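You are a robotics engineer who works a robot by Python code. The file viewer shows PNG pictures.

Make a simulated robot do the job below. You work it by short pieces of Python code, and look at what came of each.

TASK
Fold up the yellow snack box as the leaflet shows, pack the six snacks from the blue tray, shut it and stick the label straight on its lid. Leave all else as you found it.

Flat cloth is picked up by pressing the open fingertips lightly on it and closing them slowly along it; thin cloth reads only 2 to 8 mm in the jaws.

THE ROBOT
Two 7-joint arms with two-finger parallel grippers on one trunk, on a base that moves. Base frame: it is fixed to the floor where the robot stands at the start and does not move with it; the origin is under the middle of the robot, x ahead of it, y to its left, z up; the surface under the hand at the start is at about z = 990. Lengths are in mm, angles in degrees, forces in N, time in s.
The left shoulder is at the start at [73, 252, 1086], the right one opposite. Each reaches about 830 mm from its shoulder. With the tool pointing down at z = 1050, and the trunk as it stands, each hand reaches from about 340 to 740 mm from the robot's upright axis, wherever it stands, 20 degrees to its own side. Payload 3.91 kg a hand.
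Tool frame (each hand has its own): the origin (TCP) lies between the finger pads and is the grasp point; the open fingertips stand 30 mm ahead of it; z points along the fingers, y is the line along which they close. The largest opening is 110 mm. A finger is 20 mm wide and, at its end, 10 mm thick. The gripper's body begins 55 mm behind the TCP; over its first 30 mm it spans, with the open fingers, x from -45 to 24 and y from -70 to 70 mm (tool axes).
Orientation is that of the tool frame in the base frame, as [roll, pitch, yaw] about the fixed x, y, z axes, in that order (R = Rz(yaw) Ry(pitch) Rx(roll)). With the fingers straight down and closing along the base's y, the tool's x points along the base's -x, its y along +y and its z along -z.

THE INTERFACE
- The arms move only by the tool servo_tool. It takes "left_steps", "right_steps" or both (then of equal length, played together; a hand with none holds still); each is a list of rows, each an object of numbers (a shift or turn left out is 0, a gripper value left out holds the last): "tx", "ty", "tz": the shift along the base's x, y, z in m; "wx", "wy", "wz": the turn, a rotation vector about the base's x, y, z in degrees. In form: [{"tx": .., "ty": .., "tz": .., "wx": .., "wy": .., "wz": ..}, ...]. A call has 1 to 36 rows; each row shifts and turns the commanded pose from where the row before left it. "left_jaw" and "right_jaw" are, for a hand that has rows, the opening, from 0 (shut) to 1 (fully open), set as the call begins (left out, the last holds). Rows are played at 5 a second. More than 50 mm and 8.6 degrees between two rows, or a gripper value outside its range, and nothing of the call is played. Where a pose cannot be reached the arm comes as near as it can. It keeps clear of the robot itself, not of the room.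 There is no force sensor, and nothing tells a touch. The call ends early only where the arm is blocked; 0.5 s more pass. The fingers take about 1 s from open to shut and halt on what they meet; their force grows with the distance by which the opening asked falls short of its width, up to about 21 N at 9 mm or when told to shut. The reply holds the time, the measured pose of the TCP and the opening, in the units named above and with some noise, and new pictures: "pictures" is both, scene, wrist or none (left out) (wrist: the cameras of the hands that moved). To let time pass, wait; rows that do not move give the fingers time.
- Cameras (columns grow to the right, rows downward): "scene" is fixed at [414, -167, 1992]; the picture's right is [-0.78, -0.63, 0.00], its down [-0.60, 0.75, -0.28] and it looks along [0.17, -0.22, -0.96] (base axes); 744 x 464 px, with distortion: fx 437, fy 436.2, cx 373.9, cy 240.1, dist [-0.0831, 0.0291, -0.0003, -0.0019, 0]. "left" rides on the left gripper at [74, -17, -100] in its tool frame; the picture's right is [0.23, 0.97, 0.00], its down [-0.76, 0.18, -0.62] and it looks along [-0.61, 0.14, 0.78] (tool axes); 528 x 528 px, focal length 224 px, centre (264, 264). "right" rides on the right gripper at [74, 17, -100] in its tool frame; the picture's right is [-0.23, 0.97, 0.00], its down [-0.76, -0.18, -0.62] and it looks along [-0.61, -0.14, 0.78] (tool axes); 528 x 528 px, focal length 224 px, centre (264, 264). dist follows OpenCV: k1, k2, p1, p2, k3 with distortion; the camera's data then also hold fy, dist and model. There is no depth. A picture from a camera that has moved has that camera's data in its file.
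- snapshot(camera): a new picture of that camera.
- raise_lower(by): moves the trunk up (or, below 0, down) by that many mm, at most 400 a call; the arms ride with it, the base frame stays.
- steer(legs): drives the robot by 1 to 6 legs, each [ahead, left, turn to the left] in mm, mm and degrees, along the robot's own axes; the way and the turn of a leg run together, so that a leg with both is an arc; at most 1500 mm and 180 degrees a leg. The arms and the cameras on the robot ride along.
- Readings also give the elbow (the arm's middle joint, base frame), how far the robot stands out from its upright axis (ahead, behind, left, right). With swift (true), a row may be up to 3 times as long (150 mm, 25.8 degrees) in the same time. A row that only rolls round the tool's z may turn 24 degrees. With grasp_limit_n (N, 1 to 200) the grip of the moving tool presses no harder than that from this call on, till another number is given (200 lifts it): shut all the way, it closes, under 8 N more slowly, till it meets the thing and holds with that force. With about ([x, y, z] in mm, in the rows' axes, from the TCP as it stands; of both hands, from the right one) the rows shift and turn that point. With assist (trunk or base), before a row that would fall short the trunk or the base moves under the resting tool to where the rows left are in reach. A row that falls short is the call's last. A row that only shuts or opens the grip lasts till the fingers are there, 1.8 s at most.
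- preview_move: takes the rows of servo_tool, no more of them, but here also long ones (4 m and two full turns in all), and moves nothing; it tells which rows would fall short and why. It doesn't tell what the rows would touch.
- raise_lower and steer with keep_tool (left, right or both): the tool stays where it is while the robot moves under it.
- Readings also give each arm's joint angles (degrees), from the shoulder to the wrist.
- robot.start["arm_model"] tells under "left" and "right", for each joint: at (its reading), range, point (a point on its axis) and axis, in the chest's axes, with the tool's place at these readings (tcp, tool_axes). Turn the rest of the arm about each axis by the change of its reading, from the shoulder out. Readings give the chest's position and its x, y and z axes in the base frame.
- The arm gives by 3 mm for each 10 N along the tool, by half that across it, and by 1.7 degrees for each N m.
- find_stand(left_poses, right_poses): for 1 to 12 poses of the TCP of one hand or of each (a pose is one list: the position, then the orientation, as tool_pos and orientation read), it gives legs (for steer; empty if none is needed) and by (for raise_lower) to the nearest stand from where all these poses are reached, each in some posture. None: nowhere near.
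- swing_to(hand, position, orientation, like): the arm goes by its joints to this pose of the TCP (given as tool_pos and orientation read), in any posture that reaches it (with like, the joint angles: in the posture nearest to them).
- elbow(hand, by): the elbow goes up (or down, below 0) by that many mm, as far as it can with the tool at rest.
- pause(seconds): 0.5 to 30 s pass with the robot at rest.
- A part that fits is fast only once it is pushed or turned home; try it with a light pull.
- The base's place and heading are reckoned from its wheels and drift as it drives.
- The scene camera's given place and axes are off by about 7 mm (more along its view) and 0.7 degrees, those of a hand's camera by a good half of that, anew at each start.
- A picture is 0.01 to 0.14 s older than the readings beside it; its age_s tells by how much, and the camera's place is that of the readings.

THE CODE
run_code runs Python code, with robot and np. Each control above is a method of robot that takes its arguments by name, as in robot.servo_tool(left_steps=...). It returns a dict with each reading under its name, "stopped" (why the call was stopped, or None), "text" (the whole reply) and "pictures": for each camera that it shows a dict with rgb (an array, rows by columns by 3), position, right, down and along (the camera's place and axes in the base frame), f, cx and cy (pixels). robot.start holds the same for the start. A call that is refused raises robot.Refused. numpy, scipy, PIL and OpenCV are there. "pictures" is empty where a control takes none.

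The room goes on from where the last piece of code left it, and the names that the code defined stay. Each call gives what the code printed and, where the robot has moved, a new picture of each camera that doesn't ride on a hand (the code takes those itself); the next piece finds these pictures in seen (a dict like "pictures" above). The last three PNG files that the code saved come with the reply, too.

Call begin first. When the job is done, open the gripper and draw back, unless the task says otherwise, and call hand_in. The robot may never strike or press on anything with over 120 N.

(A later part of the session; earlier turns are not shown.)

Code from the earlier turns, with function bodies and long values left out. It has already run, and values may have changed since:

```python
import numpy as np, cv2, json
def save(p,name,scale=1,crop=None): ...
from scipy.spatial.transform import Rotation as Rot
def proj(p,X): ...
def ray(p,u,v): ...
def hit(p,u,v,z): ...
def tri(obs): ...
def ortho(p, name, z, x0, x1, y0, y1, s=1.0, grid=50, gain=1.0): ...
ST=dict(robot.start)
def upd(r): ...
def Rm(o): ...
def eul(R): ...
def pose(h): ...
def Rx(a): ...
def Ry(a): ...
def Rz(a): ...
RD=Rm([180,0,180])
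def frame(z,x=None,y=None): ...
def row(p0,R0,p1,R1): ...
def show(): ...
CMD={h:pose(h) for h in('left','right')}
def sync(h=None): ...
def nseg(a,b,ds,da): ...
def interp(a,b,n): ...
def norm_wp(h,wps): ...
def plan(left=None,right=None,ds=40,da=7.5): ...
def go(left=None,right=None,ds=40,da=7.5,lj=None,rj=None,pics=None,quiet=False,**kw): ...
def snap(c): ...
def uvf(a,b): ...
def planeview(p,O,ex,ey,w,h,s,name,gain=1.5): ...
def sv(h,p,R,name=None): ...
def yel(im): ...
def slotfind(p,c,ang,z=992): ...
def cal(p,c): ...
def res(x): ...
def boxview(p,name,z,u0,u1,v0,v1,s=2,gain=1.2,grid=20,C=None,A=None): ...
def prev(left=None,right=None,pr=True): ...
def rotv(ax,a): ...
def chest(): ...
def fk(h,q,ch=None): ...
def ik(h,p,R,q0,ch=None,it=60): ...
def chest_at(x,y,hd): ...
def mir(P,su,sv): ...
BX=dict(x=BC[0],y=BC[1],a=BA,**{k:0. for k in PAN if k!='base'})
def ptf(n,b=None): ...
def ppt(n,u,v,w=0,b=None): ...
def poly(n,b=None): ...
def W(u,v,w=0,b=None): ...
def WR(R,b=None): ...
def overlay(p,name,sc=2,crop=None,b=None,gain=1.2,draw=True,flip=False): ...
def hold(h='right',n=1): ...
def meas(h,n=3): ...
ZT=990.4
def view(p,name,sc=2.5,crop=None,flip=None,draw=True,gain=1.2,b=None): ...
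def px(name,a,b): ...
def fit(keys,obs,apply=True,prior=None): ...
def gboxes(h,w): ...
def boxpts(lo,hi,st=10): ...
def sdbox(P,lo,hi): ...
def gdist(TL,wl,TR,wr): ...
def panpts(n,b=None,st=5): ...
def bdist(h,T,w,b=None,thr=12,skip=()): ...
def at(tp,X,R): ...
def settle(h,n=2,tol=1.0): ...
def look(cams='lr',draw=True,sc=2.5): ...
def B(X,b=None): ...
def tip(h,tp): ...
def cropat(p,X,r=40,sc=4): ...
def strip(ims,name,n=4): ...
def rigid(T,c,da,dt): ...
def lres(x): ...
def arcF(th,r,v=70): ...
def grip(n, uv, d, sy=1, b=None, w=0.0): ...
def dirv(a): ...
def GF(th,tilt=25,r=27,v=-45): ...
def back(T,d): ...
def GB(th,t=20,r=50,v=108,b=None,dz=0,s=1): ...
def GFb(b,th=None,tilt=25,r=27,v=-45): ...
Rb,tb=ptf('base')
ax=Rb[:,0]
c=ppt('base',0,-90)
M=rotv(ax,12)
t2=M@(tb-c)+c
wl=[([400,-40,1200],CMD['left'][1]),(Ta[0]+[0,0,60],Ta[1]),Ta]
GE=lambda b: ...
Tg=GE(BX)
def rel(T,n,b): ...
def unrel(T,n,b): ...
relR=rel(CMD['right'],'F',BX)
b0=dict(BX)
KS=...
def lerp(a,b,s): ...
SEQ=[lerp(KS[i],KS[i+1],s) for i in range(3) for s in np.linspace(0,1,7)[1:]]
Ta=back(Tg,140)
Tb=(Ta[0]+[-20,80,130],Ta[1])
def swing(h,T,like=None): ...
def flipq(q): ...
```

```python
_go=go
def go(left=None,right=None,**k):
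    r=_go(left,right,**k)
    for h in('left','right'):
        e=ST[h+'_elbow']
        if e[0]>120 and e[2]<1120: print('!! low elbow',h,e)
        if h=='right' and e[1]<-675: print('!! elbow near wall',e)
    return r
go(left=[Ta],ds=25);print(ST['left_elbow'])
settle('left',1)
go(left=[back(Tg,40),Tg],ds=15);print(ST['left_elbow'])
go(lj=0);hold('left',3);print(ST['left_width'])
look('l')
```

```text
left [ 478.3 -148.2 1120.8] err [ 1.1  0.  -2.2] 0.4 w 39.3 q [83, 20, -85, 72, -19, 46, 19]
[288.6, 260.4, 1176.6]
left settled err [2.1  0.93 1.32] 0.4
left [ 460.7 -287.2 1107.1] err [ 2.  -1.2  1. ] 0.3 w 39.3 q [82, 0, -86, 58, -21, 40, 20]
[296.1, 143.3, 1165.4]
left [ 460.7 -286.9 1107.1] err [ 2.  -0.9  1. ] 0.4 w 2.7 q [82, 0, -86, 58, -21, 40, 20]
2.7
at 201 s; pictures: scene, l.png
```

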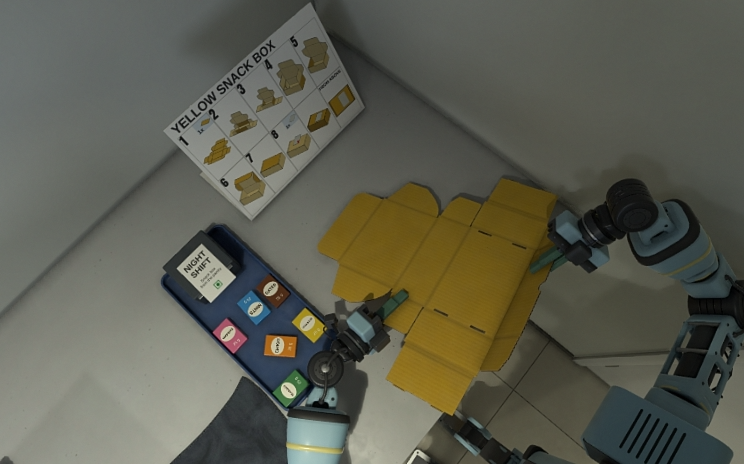

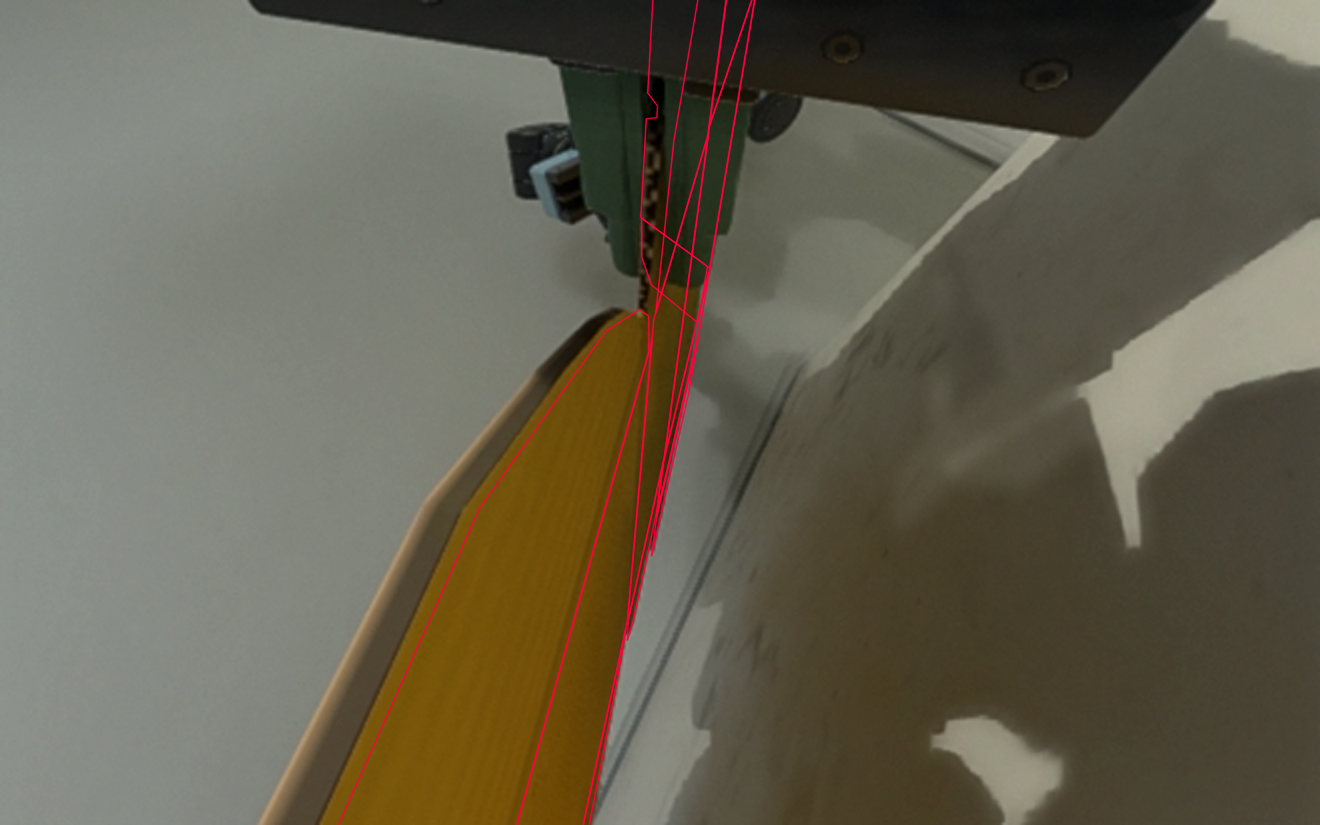

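```python
nomR=rel(GFb(KS[-1]),'F',KS[-1]);print(relR[0]-nomR[0],Rot.from_matrix(relR[1]@nomR[1].T).as_rotvec(degrees=True))
RS=[unrel(T,'F',b) for T,b in zip(interp(relR,nomR,len(SEQ)),SEQ)]
go(left=[GE(b) for b in SEQ[:12]],right=RS[:12],ds=12,da=4)
BX.update(SEQ[11]);print(ST['left_elbow'],ST['left_width'],ST['right_width'])
look('rs')
```

```text
[-4.17 -0.55  0.71] [ 0.   -2.67 -0.  ]
left [ 439.3 -285.8 1081. ] err [1.1 1.3 1.3] 0.9 w 2.7 q [79, 5, -85, 73, -45, 23, -28]
right [ 283.2 -507.7 1074.7] err [ 0.3 -0.3  1. ] 0.3 w 2.8 q [-33, 79, 45, 116, 109, -82, -84]
[295.3, 172.5, 1150.2] 2.7 2.8
at 206 s; pictures: scene, r.png, s.png
```

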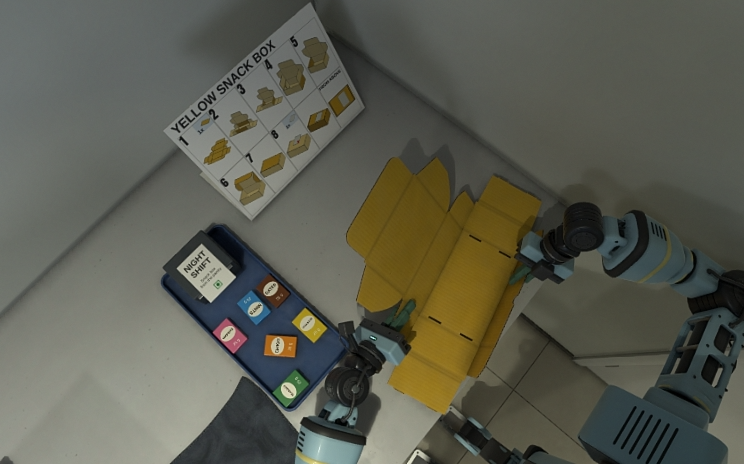

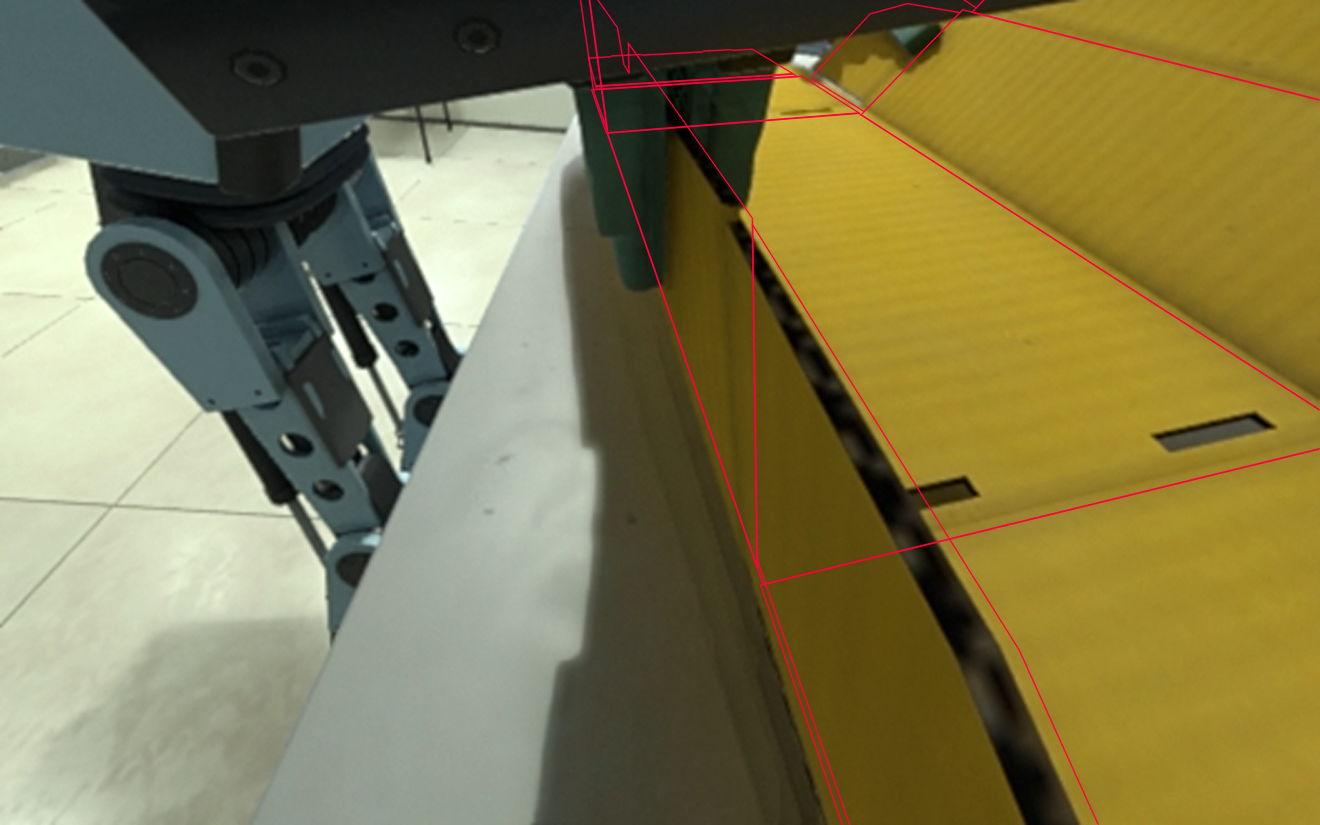

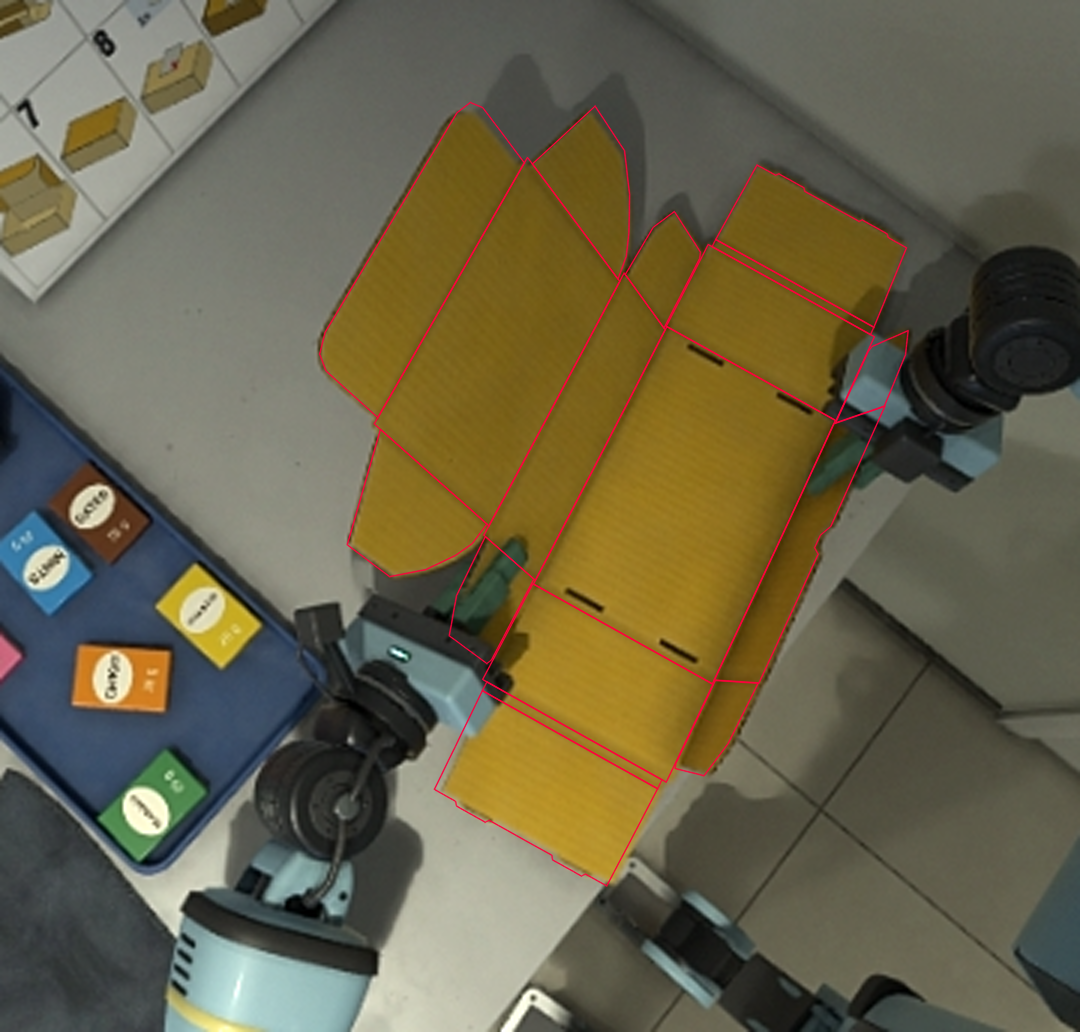

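```python
go(left=[GE(b) for b in SEQ[12:]],right=RS[12:],ds=12,da=4)
BX.update(SEQ[-1]);print(ST['left_elbow'])
go(rj=40);hold('right',2)
view(cal(snap('right'),'right'),'r0')
go(right=[back(CMD['right'],90),([300,-640,1180],WR(Rx(45)@Rz(90)@RD))],ds=25)
go(left=[GE(dict(BX,B=t,dz=1.5)) for t in(86,92,98,104,110,115)],ds=12,da=4);print(ST['left_elbow'])
BX.update(B=115,dz=0)
look('rs')
```

```text
left [ 416.5 -289.5 1049.4] err [1.5 0.9 1.1] 0.8 w 2.7 q [81, 6, -95, 81, -60, 8, -37]
right [ 288.8 -504.  1047.8] err [-0.1  1.2  0.3] 0.5 w 2.8 q [-35, 87, 38, 112, 111, -79, -83]
[295.1, 180.9, 1152.9]
right [ 289.2 -503.9 1048. ] err [0.3 1.3 0.5] 0.1 w 39.8 q [-35, 88, 38, 112, 111, -79, -83]
STOPPED stopped in row 9 (right hand): the arm was blocked; the commanded pose is now the measured one
clock: 212.4
left_tool_pos: [416.1, -290.3, 1051.3]
left_orientation: [142.7, -71.6, -43.9]
left_width: 2.7
left_joint angles: [80.9, 6.4, -95.0, 81.2, -59.3, 7.9, -36.6]
left_elbow: [296.5, 174.2, 1155.9]
right_tool_pos: [297.6, -603.4, 1163.7]
right_orientation: [-178.5, 38.2, -78.9]
right_width: 39.8
right_joint angles: [-27.2, 92.2, 42.8, 83.5, 129.4, -104.4, -97.8]
right_elbow: [14.0, -662.0, 1268.6]
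right joints allow a turn about the tool's z of: [270.0, -70.0]
trunk travel left (down, up): [-510.0, 4.0]
robot x, y, heading: [-27.6, -81.7, 0.0]
stands out: [498.0, 280.0, 323.0, 709.0]
chest position: [-42.9, -79.3, 1259.4]
chest axes: [[0.9901, 0.0008, -0.1405], [-0.0009, 1.0, -0.0008], [0.1405, 0.0009, 0.9901]]
stopped in row 9 (right hand): the arm was blocked; the commanded pose is now the measured one
Traceback (most recent call last):
  File "code53", line 6, in <module>
    go(right=[back(CMD['right'],90),([300,-640,1180],WR(Rx(45)@Rz(90)@RD))],ds=25)
    ~~^^^^^^^^^^^^^^^^^^^^^^^^^^^^^^^^^^^^^^^^^^^^^^^^^^^^^^^^^^^^^^^^^^^^^^^^^^^^
  File "code51", line 4, in go
    r=_go(left,right,**k)
  File "code4", line 43, in go
    print('STOPPED',r['stopped']);print(r['text']);sync();raise RuntimeError('stopped')
                                                          ^^^^^^^^^^^^^^^^^^^^^^^^^^^^^
RuntimeError: stopped
at 212 s; pictures: scene, r0.png
```

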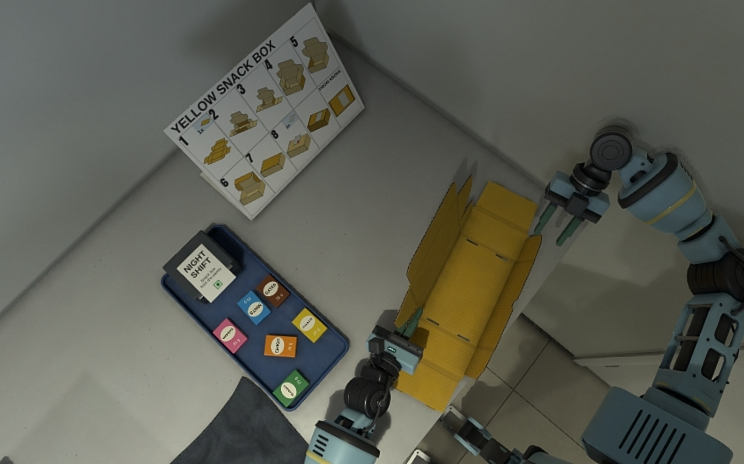

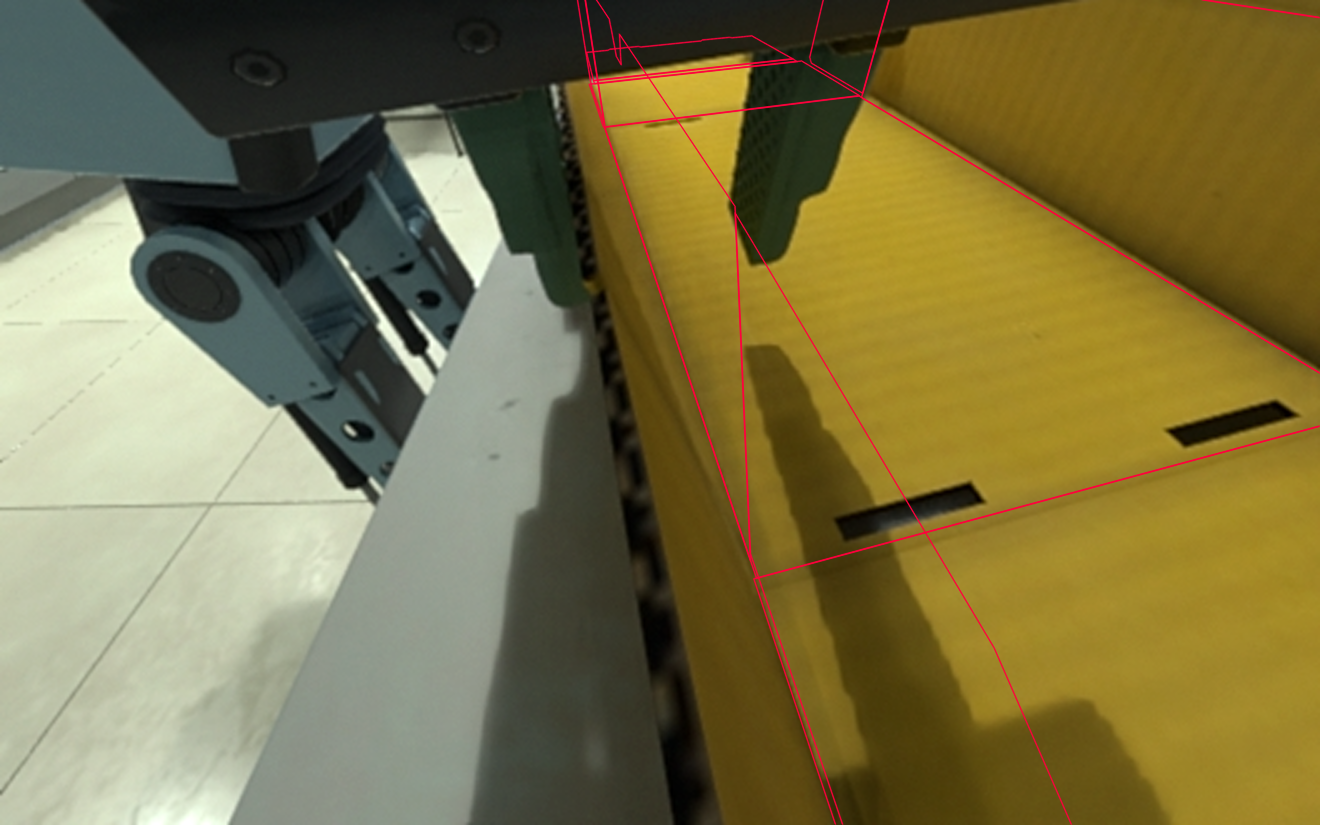

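```python
def wall_y(x): return -759-0.036*x
def wallclear(h,T,w=110):
    P=np.vstack([boxpts(*bb,1000) for bb in gboxes(h,w).values()]+[boxpts((-55,-55,-250),(55,55,-160),1000)])@T[1].T+T[0]
    return (P[:,1]-wall_y(P[:,0])).min()
print('clear now',wallclear('right',pose('right'),40))
_go(right=[([297,-560,1190],WR(Rx(20)@Rz(90)@RD))],ds=15)
print('clear now',wallclear('right',pose('right'),40));show()
def go(left=None,right=None,**k):
    if right is not None:
        c=min(wallclear('right',T) for T in plan(None,right)['right'][1:])
        if c<15: raise RuntimeError('too near the side wall: %.0f'%c)
    r=_go(left,right,**k)
    for h in('left','right'):
        e=ST[h+'_elbow']
        if e[0]>120 and e[2]<1120: print('!! low elbow',h,e)
        if h=='right' and e[1]<-675: print('!! elbow near wall',e)
    return r
look('rs')
```

```text
clear now -39.53811753010086
right [ 297.2 -561.2 1189.1] err [ 0.2 -1.2 -0.9] 0.3 w 39.8 q [-21, 93, 46, 101, 116, -104, -81]
clear now 60.658023597864826
left [415.5, -291.6, 1050.7] [142.9, -71.7, -44.0] w 2.7 q [80.9, 6.4, -95.0, 81.2, -59.3, 7.9, -36.6] elb [296.5, 174.2, 1155.9]
right [297.2, -561.2, 1189.1] [-179.9, 19.9, -80.2] w 39.8 q [-21.2, 93.1, 46.2, 100.7, 116.4, -103.7, -80.9] elb [16.2, -663.6, 1282.5]
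base [-27.6, -81.7, 0.0] out [498.0, 280.0, 322.0, 645.0] chest [-43.3, -80.2, 1258.6] trunk [-510.0, 4.0] clock 213.8
at 214 s; pictures: scene, r.png, s.png
```

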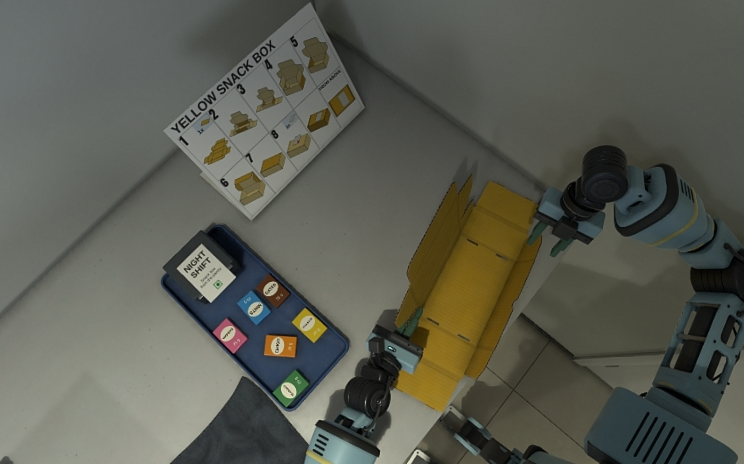

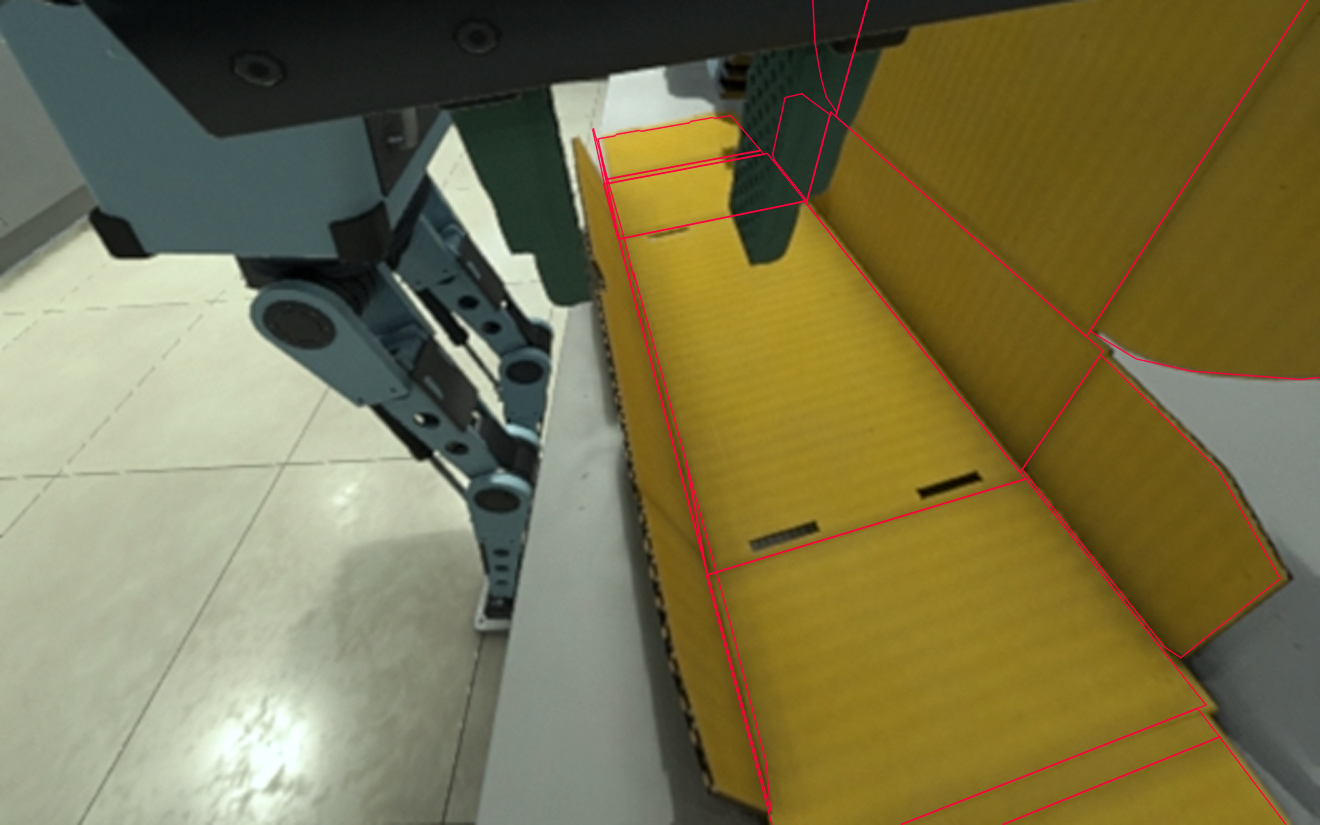

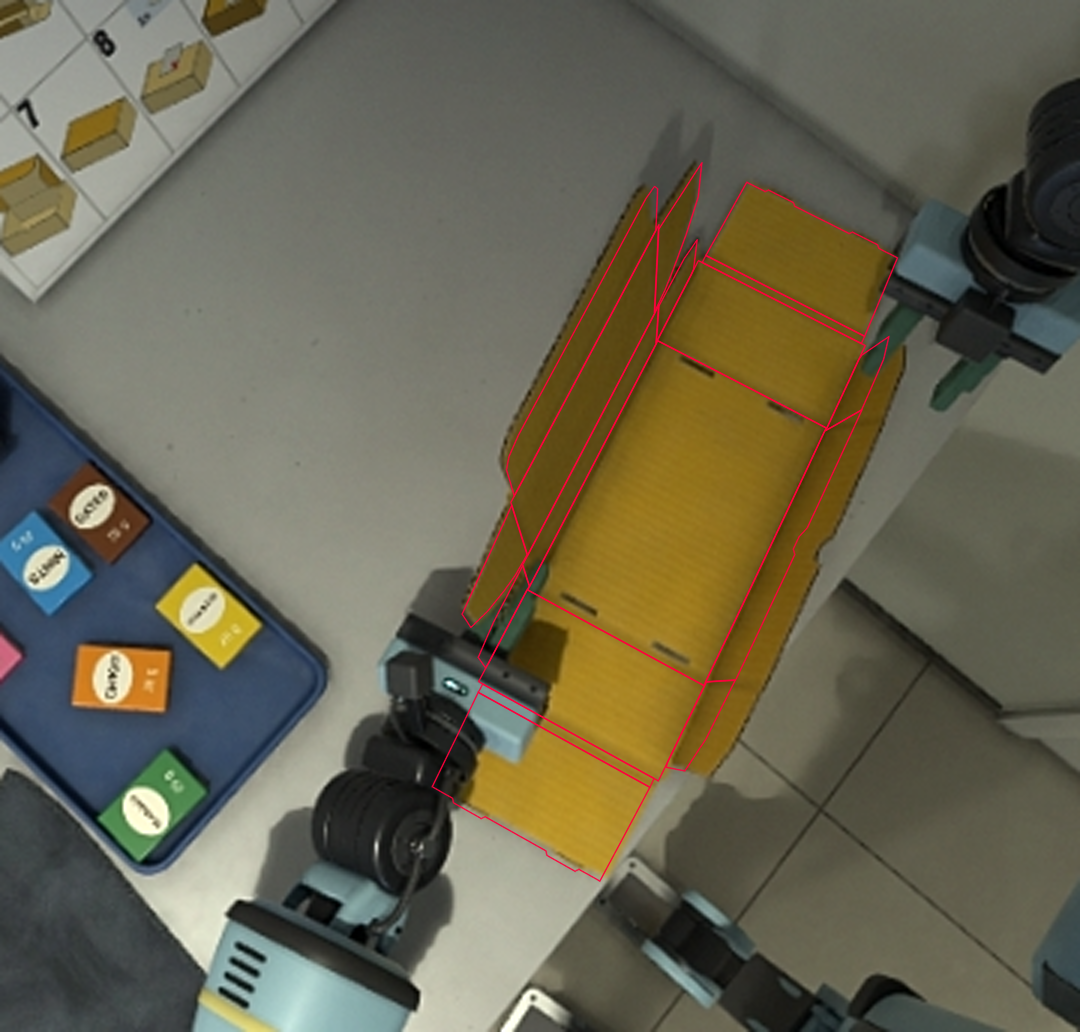

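```python
BX['F']=71
b1=dict(BX,x=345,y=-275,a=0,dz=2.5)
wl=[GE(dict(BX,dz=2.5)),GE(b1)]
wl2=[GE(dict(b1,B=t,dz=1.5)) for t in(86,92,98,104,110,115)]
if prev(left=wl+wl2):
    go(left=wl,ds=12,da=2);print(ST['left_elbow'])
    BX.update(b1)
    go(right=[([300,-560,1170],WR(Rx(25)@Rz(90)@RD))])
    go(left=wl2,ds=12,da=4);print(ST['left_elbow'])
    BX.update(B=115,dz=0)
    look('rs')
```

```text
every row is in reach
left [ 428.4 -143.  1048.4] err [-0.8  0.  -0.4] 0.3 w 2.7 q [68, 25, -75, 87, -51, 37, -60]
!! low elbow left [250.6, 288.2, 1110.8]
[250.6, 288.2, 1110.8]
right [ 299.7 -559.9 1169.1] err [-0.3  0.1 -0.9] 0.3 w 39.8 q [-22, 89, 45, 101, 117, -99, -74]
!! low elbow left [251.1, 288.1, 1109.6]
left [ 394.  -144.3 1043.7] err [-1.9 -1.3  0.3] 0.4 w 2.7 q [66, 31, -78, 102, -72, 20, -74]
!! low elbow left [233.3, 313.5, 1102.1]
[233.3, 313.5, 1102.1]
at 221 s; pictures: scene, r.png, s.png
```

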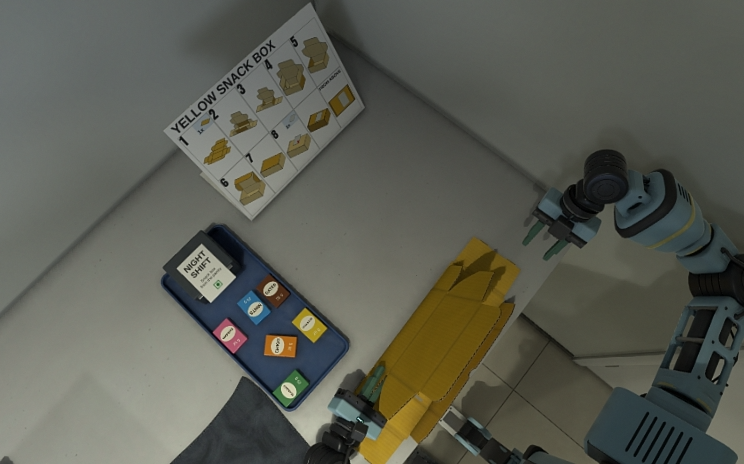

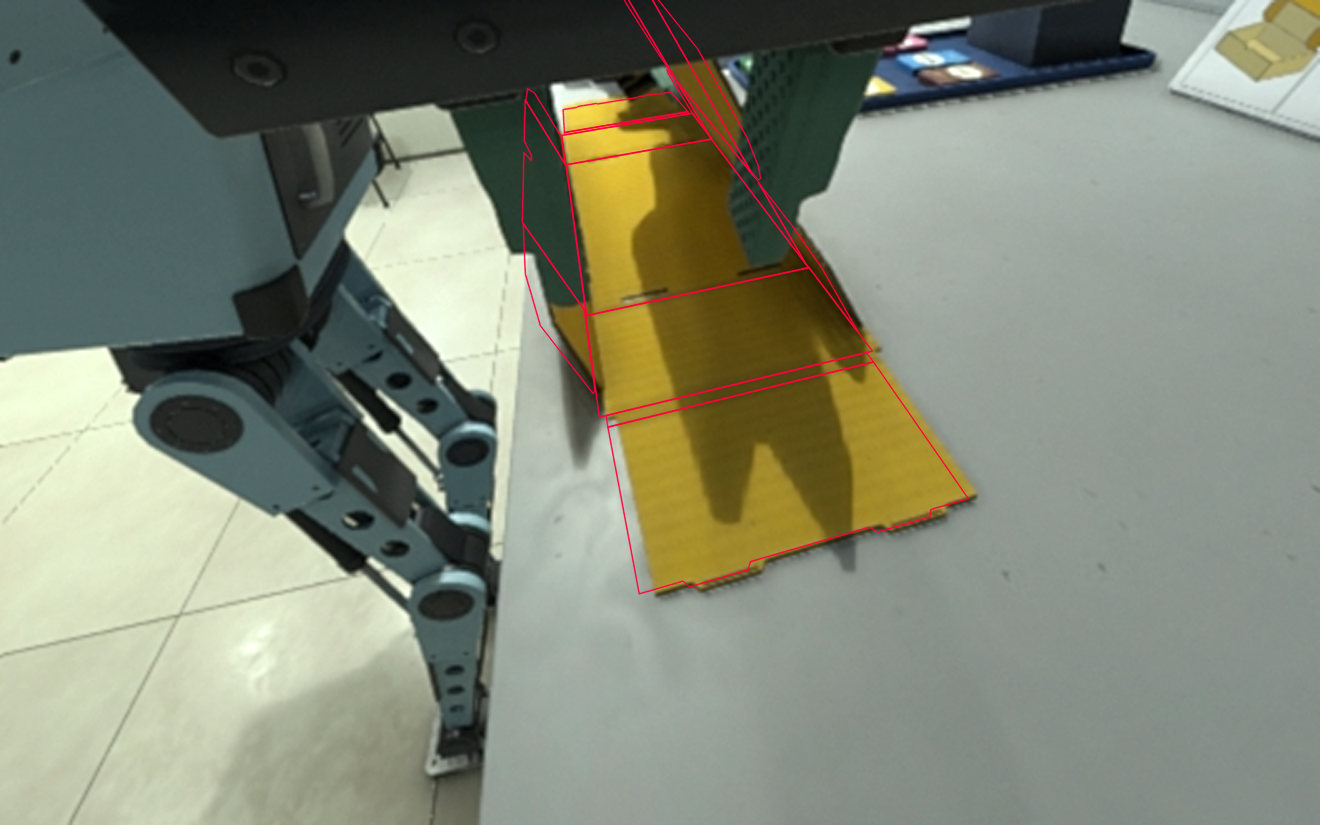

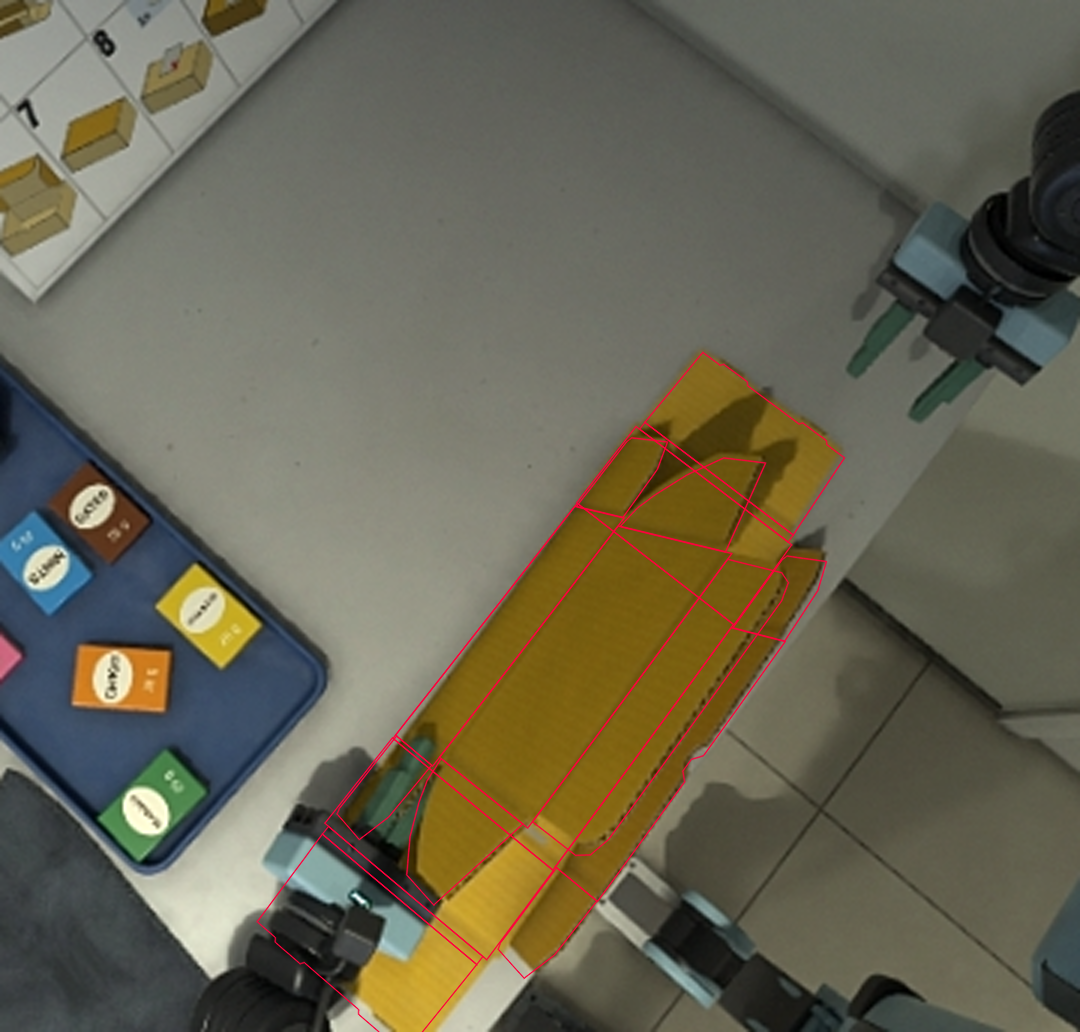

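```python
go(left=[GE(dict(BX,B=t,dz=1.5)) for t in(107,99,91,83,77)],ds=12,da=4)
go(lj=30);hold('left',2)
BX['B']=77
upd(robot.elbow(hand='left',by=60))
go(left=[back(CMD['left'],25)],ds=12)
go(right=[([370,-560,1170],WR(Rx(25)@Rz(90)@RD))],rj=100)
look('rs')
```

```text
left [ 431.5 -144.6 1046.5] err [-0.5 -1.6 -0.7] 0.5 w 2.7 q [68, 24, -75, 85, -50, 39, -59]
!! low elbow left [253.6, 284.2, 1109.6]
left [ 431.1 -144.1 1045.1] err [-0.9 -1.1 -2.1] 0.3 w 29.9 q [68, 25, -75, 86, -50, 38, -58]
!! low elbow left [255.7, 281.8, 1107.9]
left [ 432.4 -120.2 1051.4] err [-1.1 -1.3 -2.1] 0.3 w 29.9 q [82, 29, -94, 88, -21, 32, -77]
right [ 369.5 -560.5 1168.3] err [-0.5 -0.5 -1.7] 0.2 w 100.2 q [-30, 105, 40, 87, 126, -88, -83]
at 228 s; pictures: scene, r.png, s.png
```

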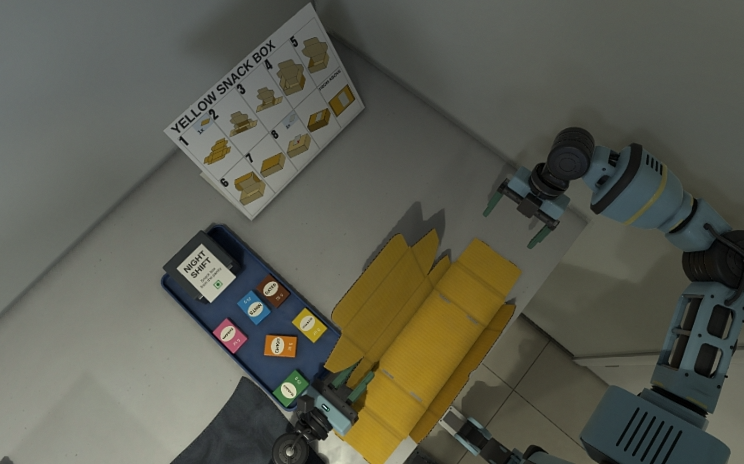

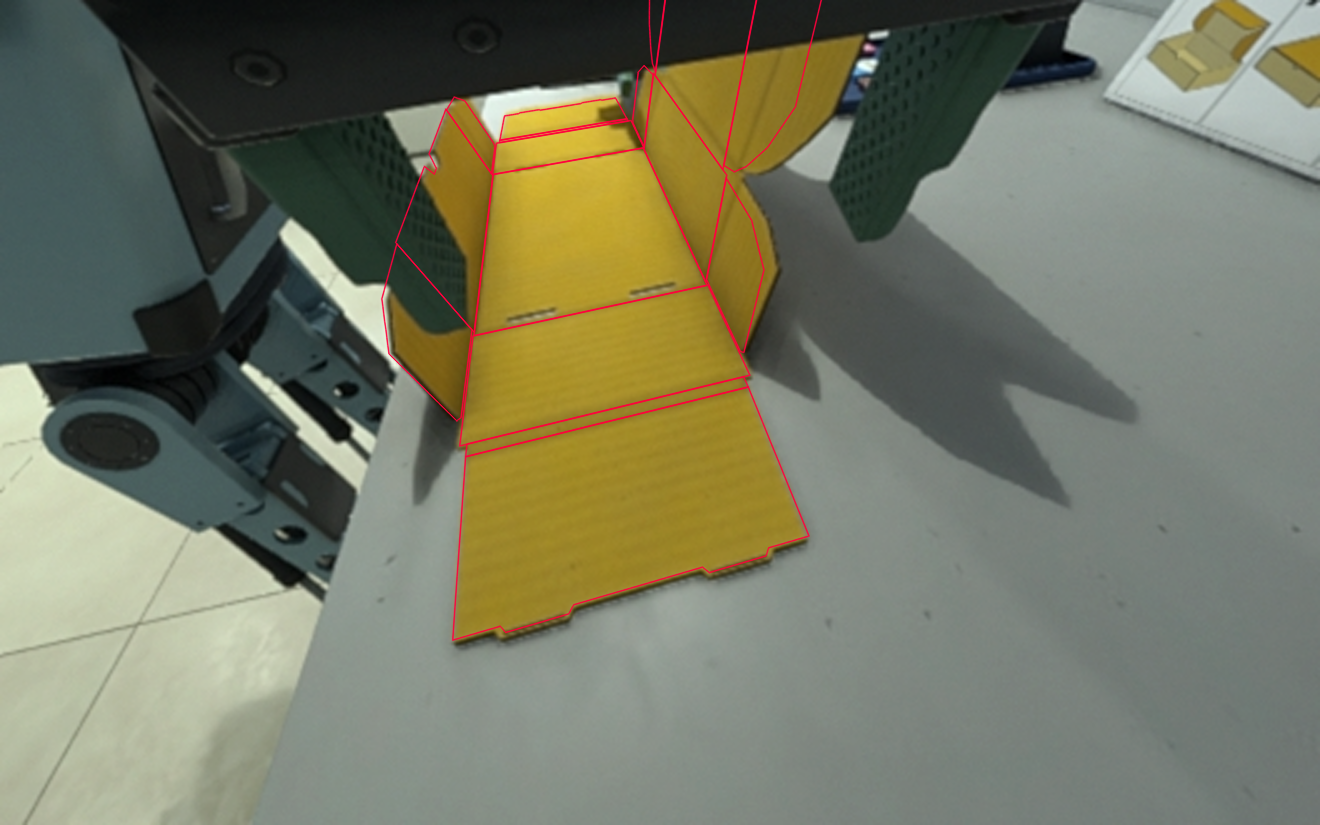

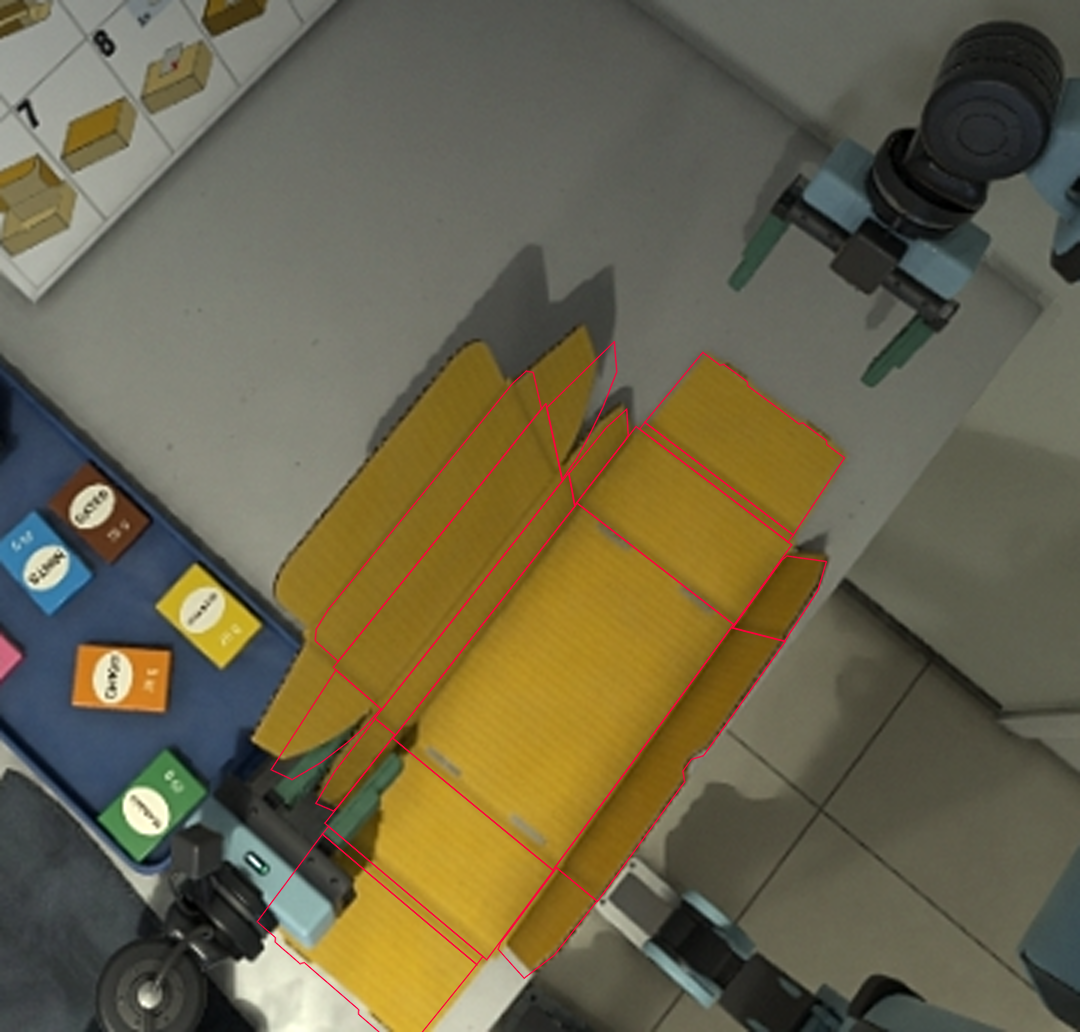

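```python
fit(['B','lid'],[('r','eBr',(134,-180,0),(779,270)),('r','Dr',(156,-102.5,0),(738,172)),('s','Dr',(267,-172,0),(583,325)),('s','Dl',(267,172,0),(252,741))])
G2=lambda th,dz=1.0: GB(th,35,55,125,dz=dz)
T2=G2(BX['B']+1,0)
mid=back(T2,20)
print(bdist('left',mid,30),bdist('left',T2,30))
wl2=[G2(t) for t in range(76,137,6)]+[G2(139)]
if prev(left=[mid,T2]+wl2):
    go(left=[mid],ds=12,da=5);settle('left',1);go(left=[T2],ds=12)
    go(lj=0);hold('left',3)
    look('s')
```

```text
{'B': 69.3, 'lid': 0.8} res [0.5, -0.0, -0.7, 2.2, 0.6, -0.5, -2.9, 1.2]
[] [(9, 'cam', 'Dl')]
every row is in reach
left [ 446.5 -111.7 1068.9] err [-1.2 -2.7 -1.3] 0.5 w 29.9 q [100, 23, -108, 80, -25, 45, -58]
left settled err [-1.02  1.54  0.32] 0.29
left [ 445.4 -122.4 1060.1] err [1.6 3.  0.7] 0.3 w 29.9 q [99, 21, -108, 79, -26, 44, -57]
left [ 445.1 -122.5 1060.5] err [1.3 2.9 1.1] 0.3 w 2.4 q [99, 21, -108, 79, -26, 44, -57]
at 233 s; pictures: scene, s.png
```

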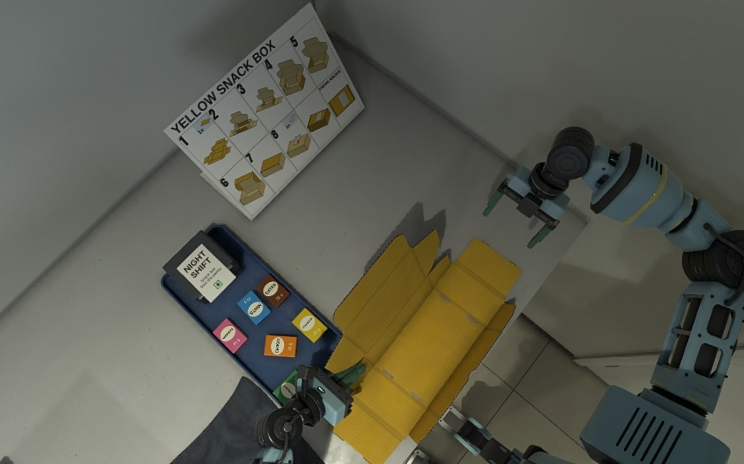

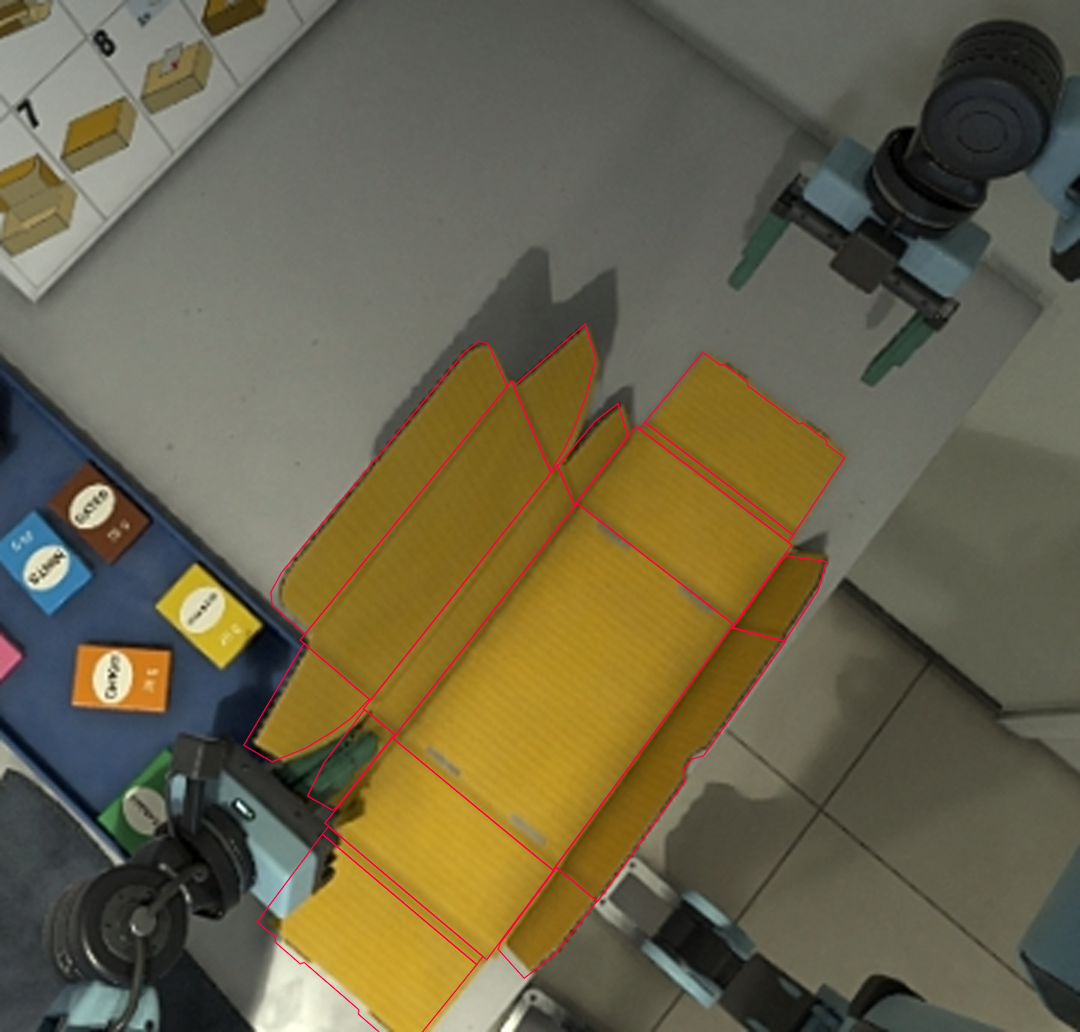

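```python
go(left=wl2,ds=12,da=4);hold('left',3);print(ST['left_elbow'])
BX['B']=139
view(cal(snap('right'),'right'),'r0');view(snap('scene'),'s0',3)
go(left=[G2(t) for t in(131,123,115,107,99,92,88)],ds=12,da=4)
go(lj=30);hold('left',2)
BX['B']=88
look('r')
```

```text
left [ 366.4 -123.8 1042.2] err [1.4 1.6 2.4] 0.6 w 2.6 q [119, 13, -142, 121, -33, -41, -92]
[290.5, 228.5, 1349.9]
left [ 423.5 -124.2 1064.7] err [1.5 1.2 0.1] 0.6 w 2.4 q [110, 22, -120, 94, -19, 24, -72]
left [ 422.8 -124.4 1063.8] err [ 0.8  1.  -0.8] 0.4 w 30.5 q [110, 22, -120, 94, -19, 23, -72]
at 243 s; pictures: scene, r0.png, s0.png, r.png
```

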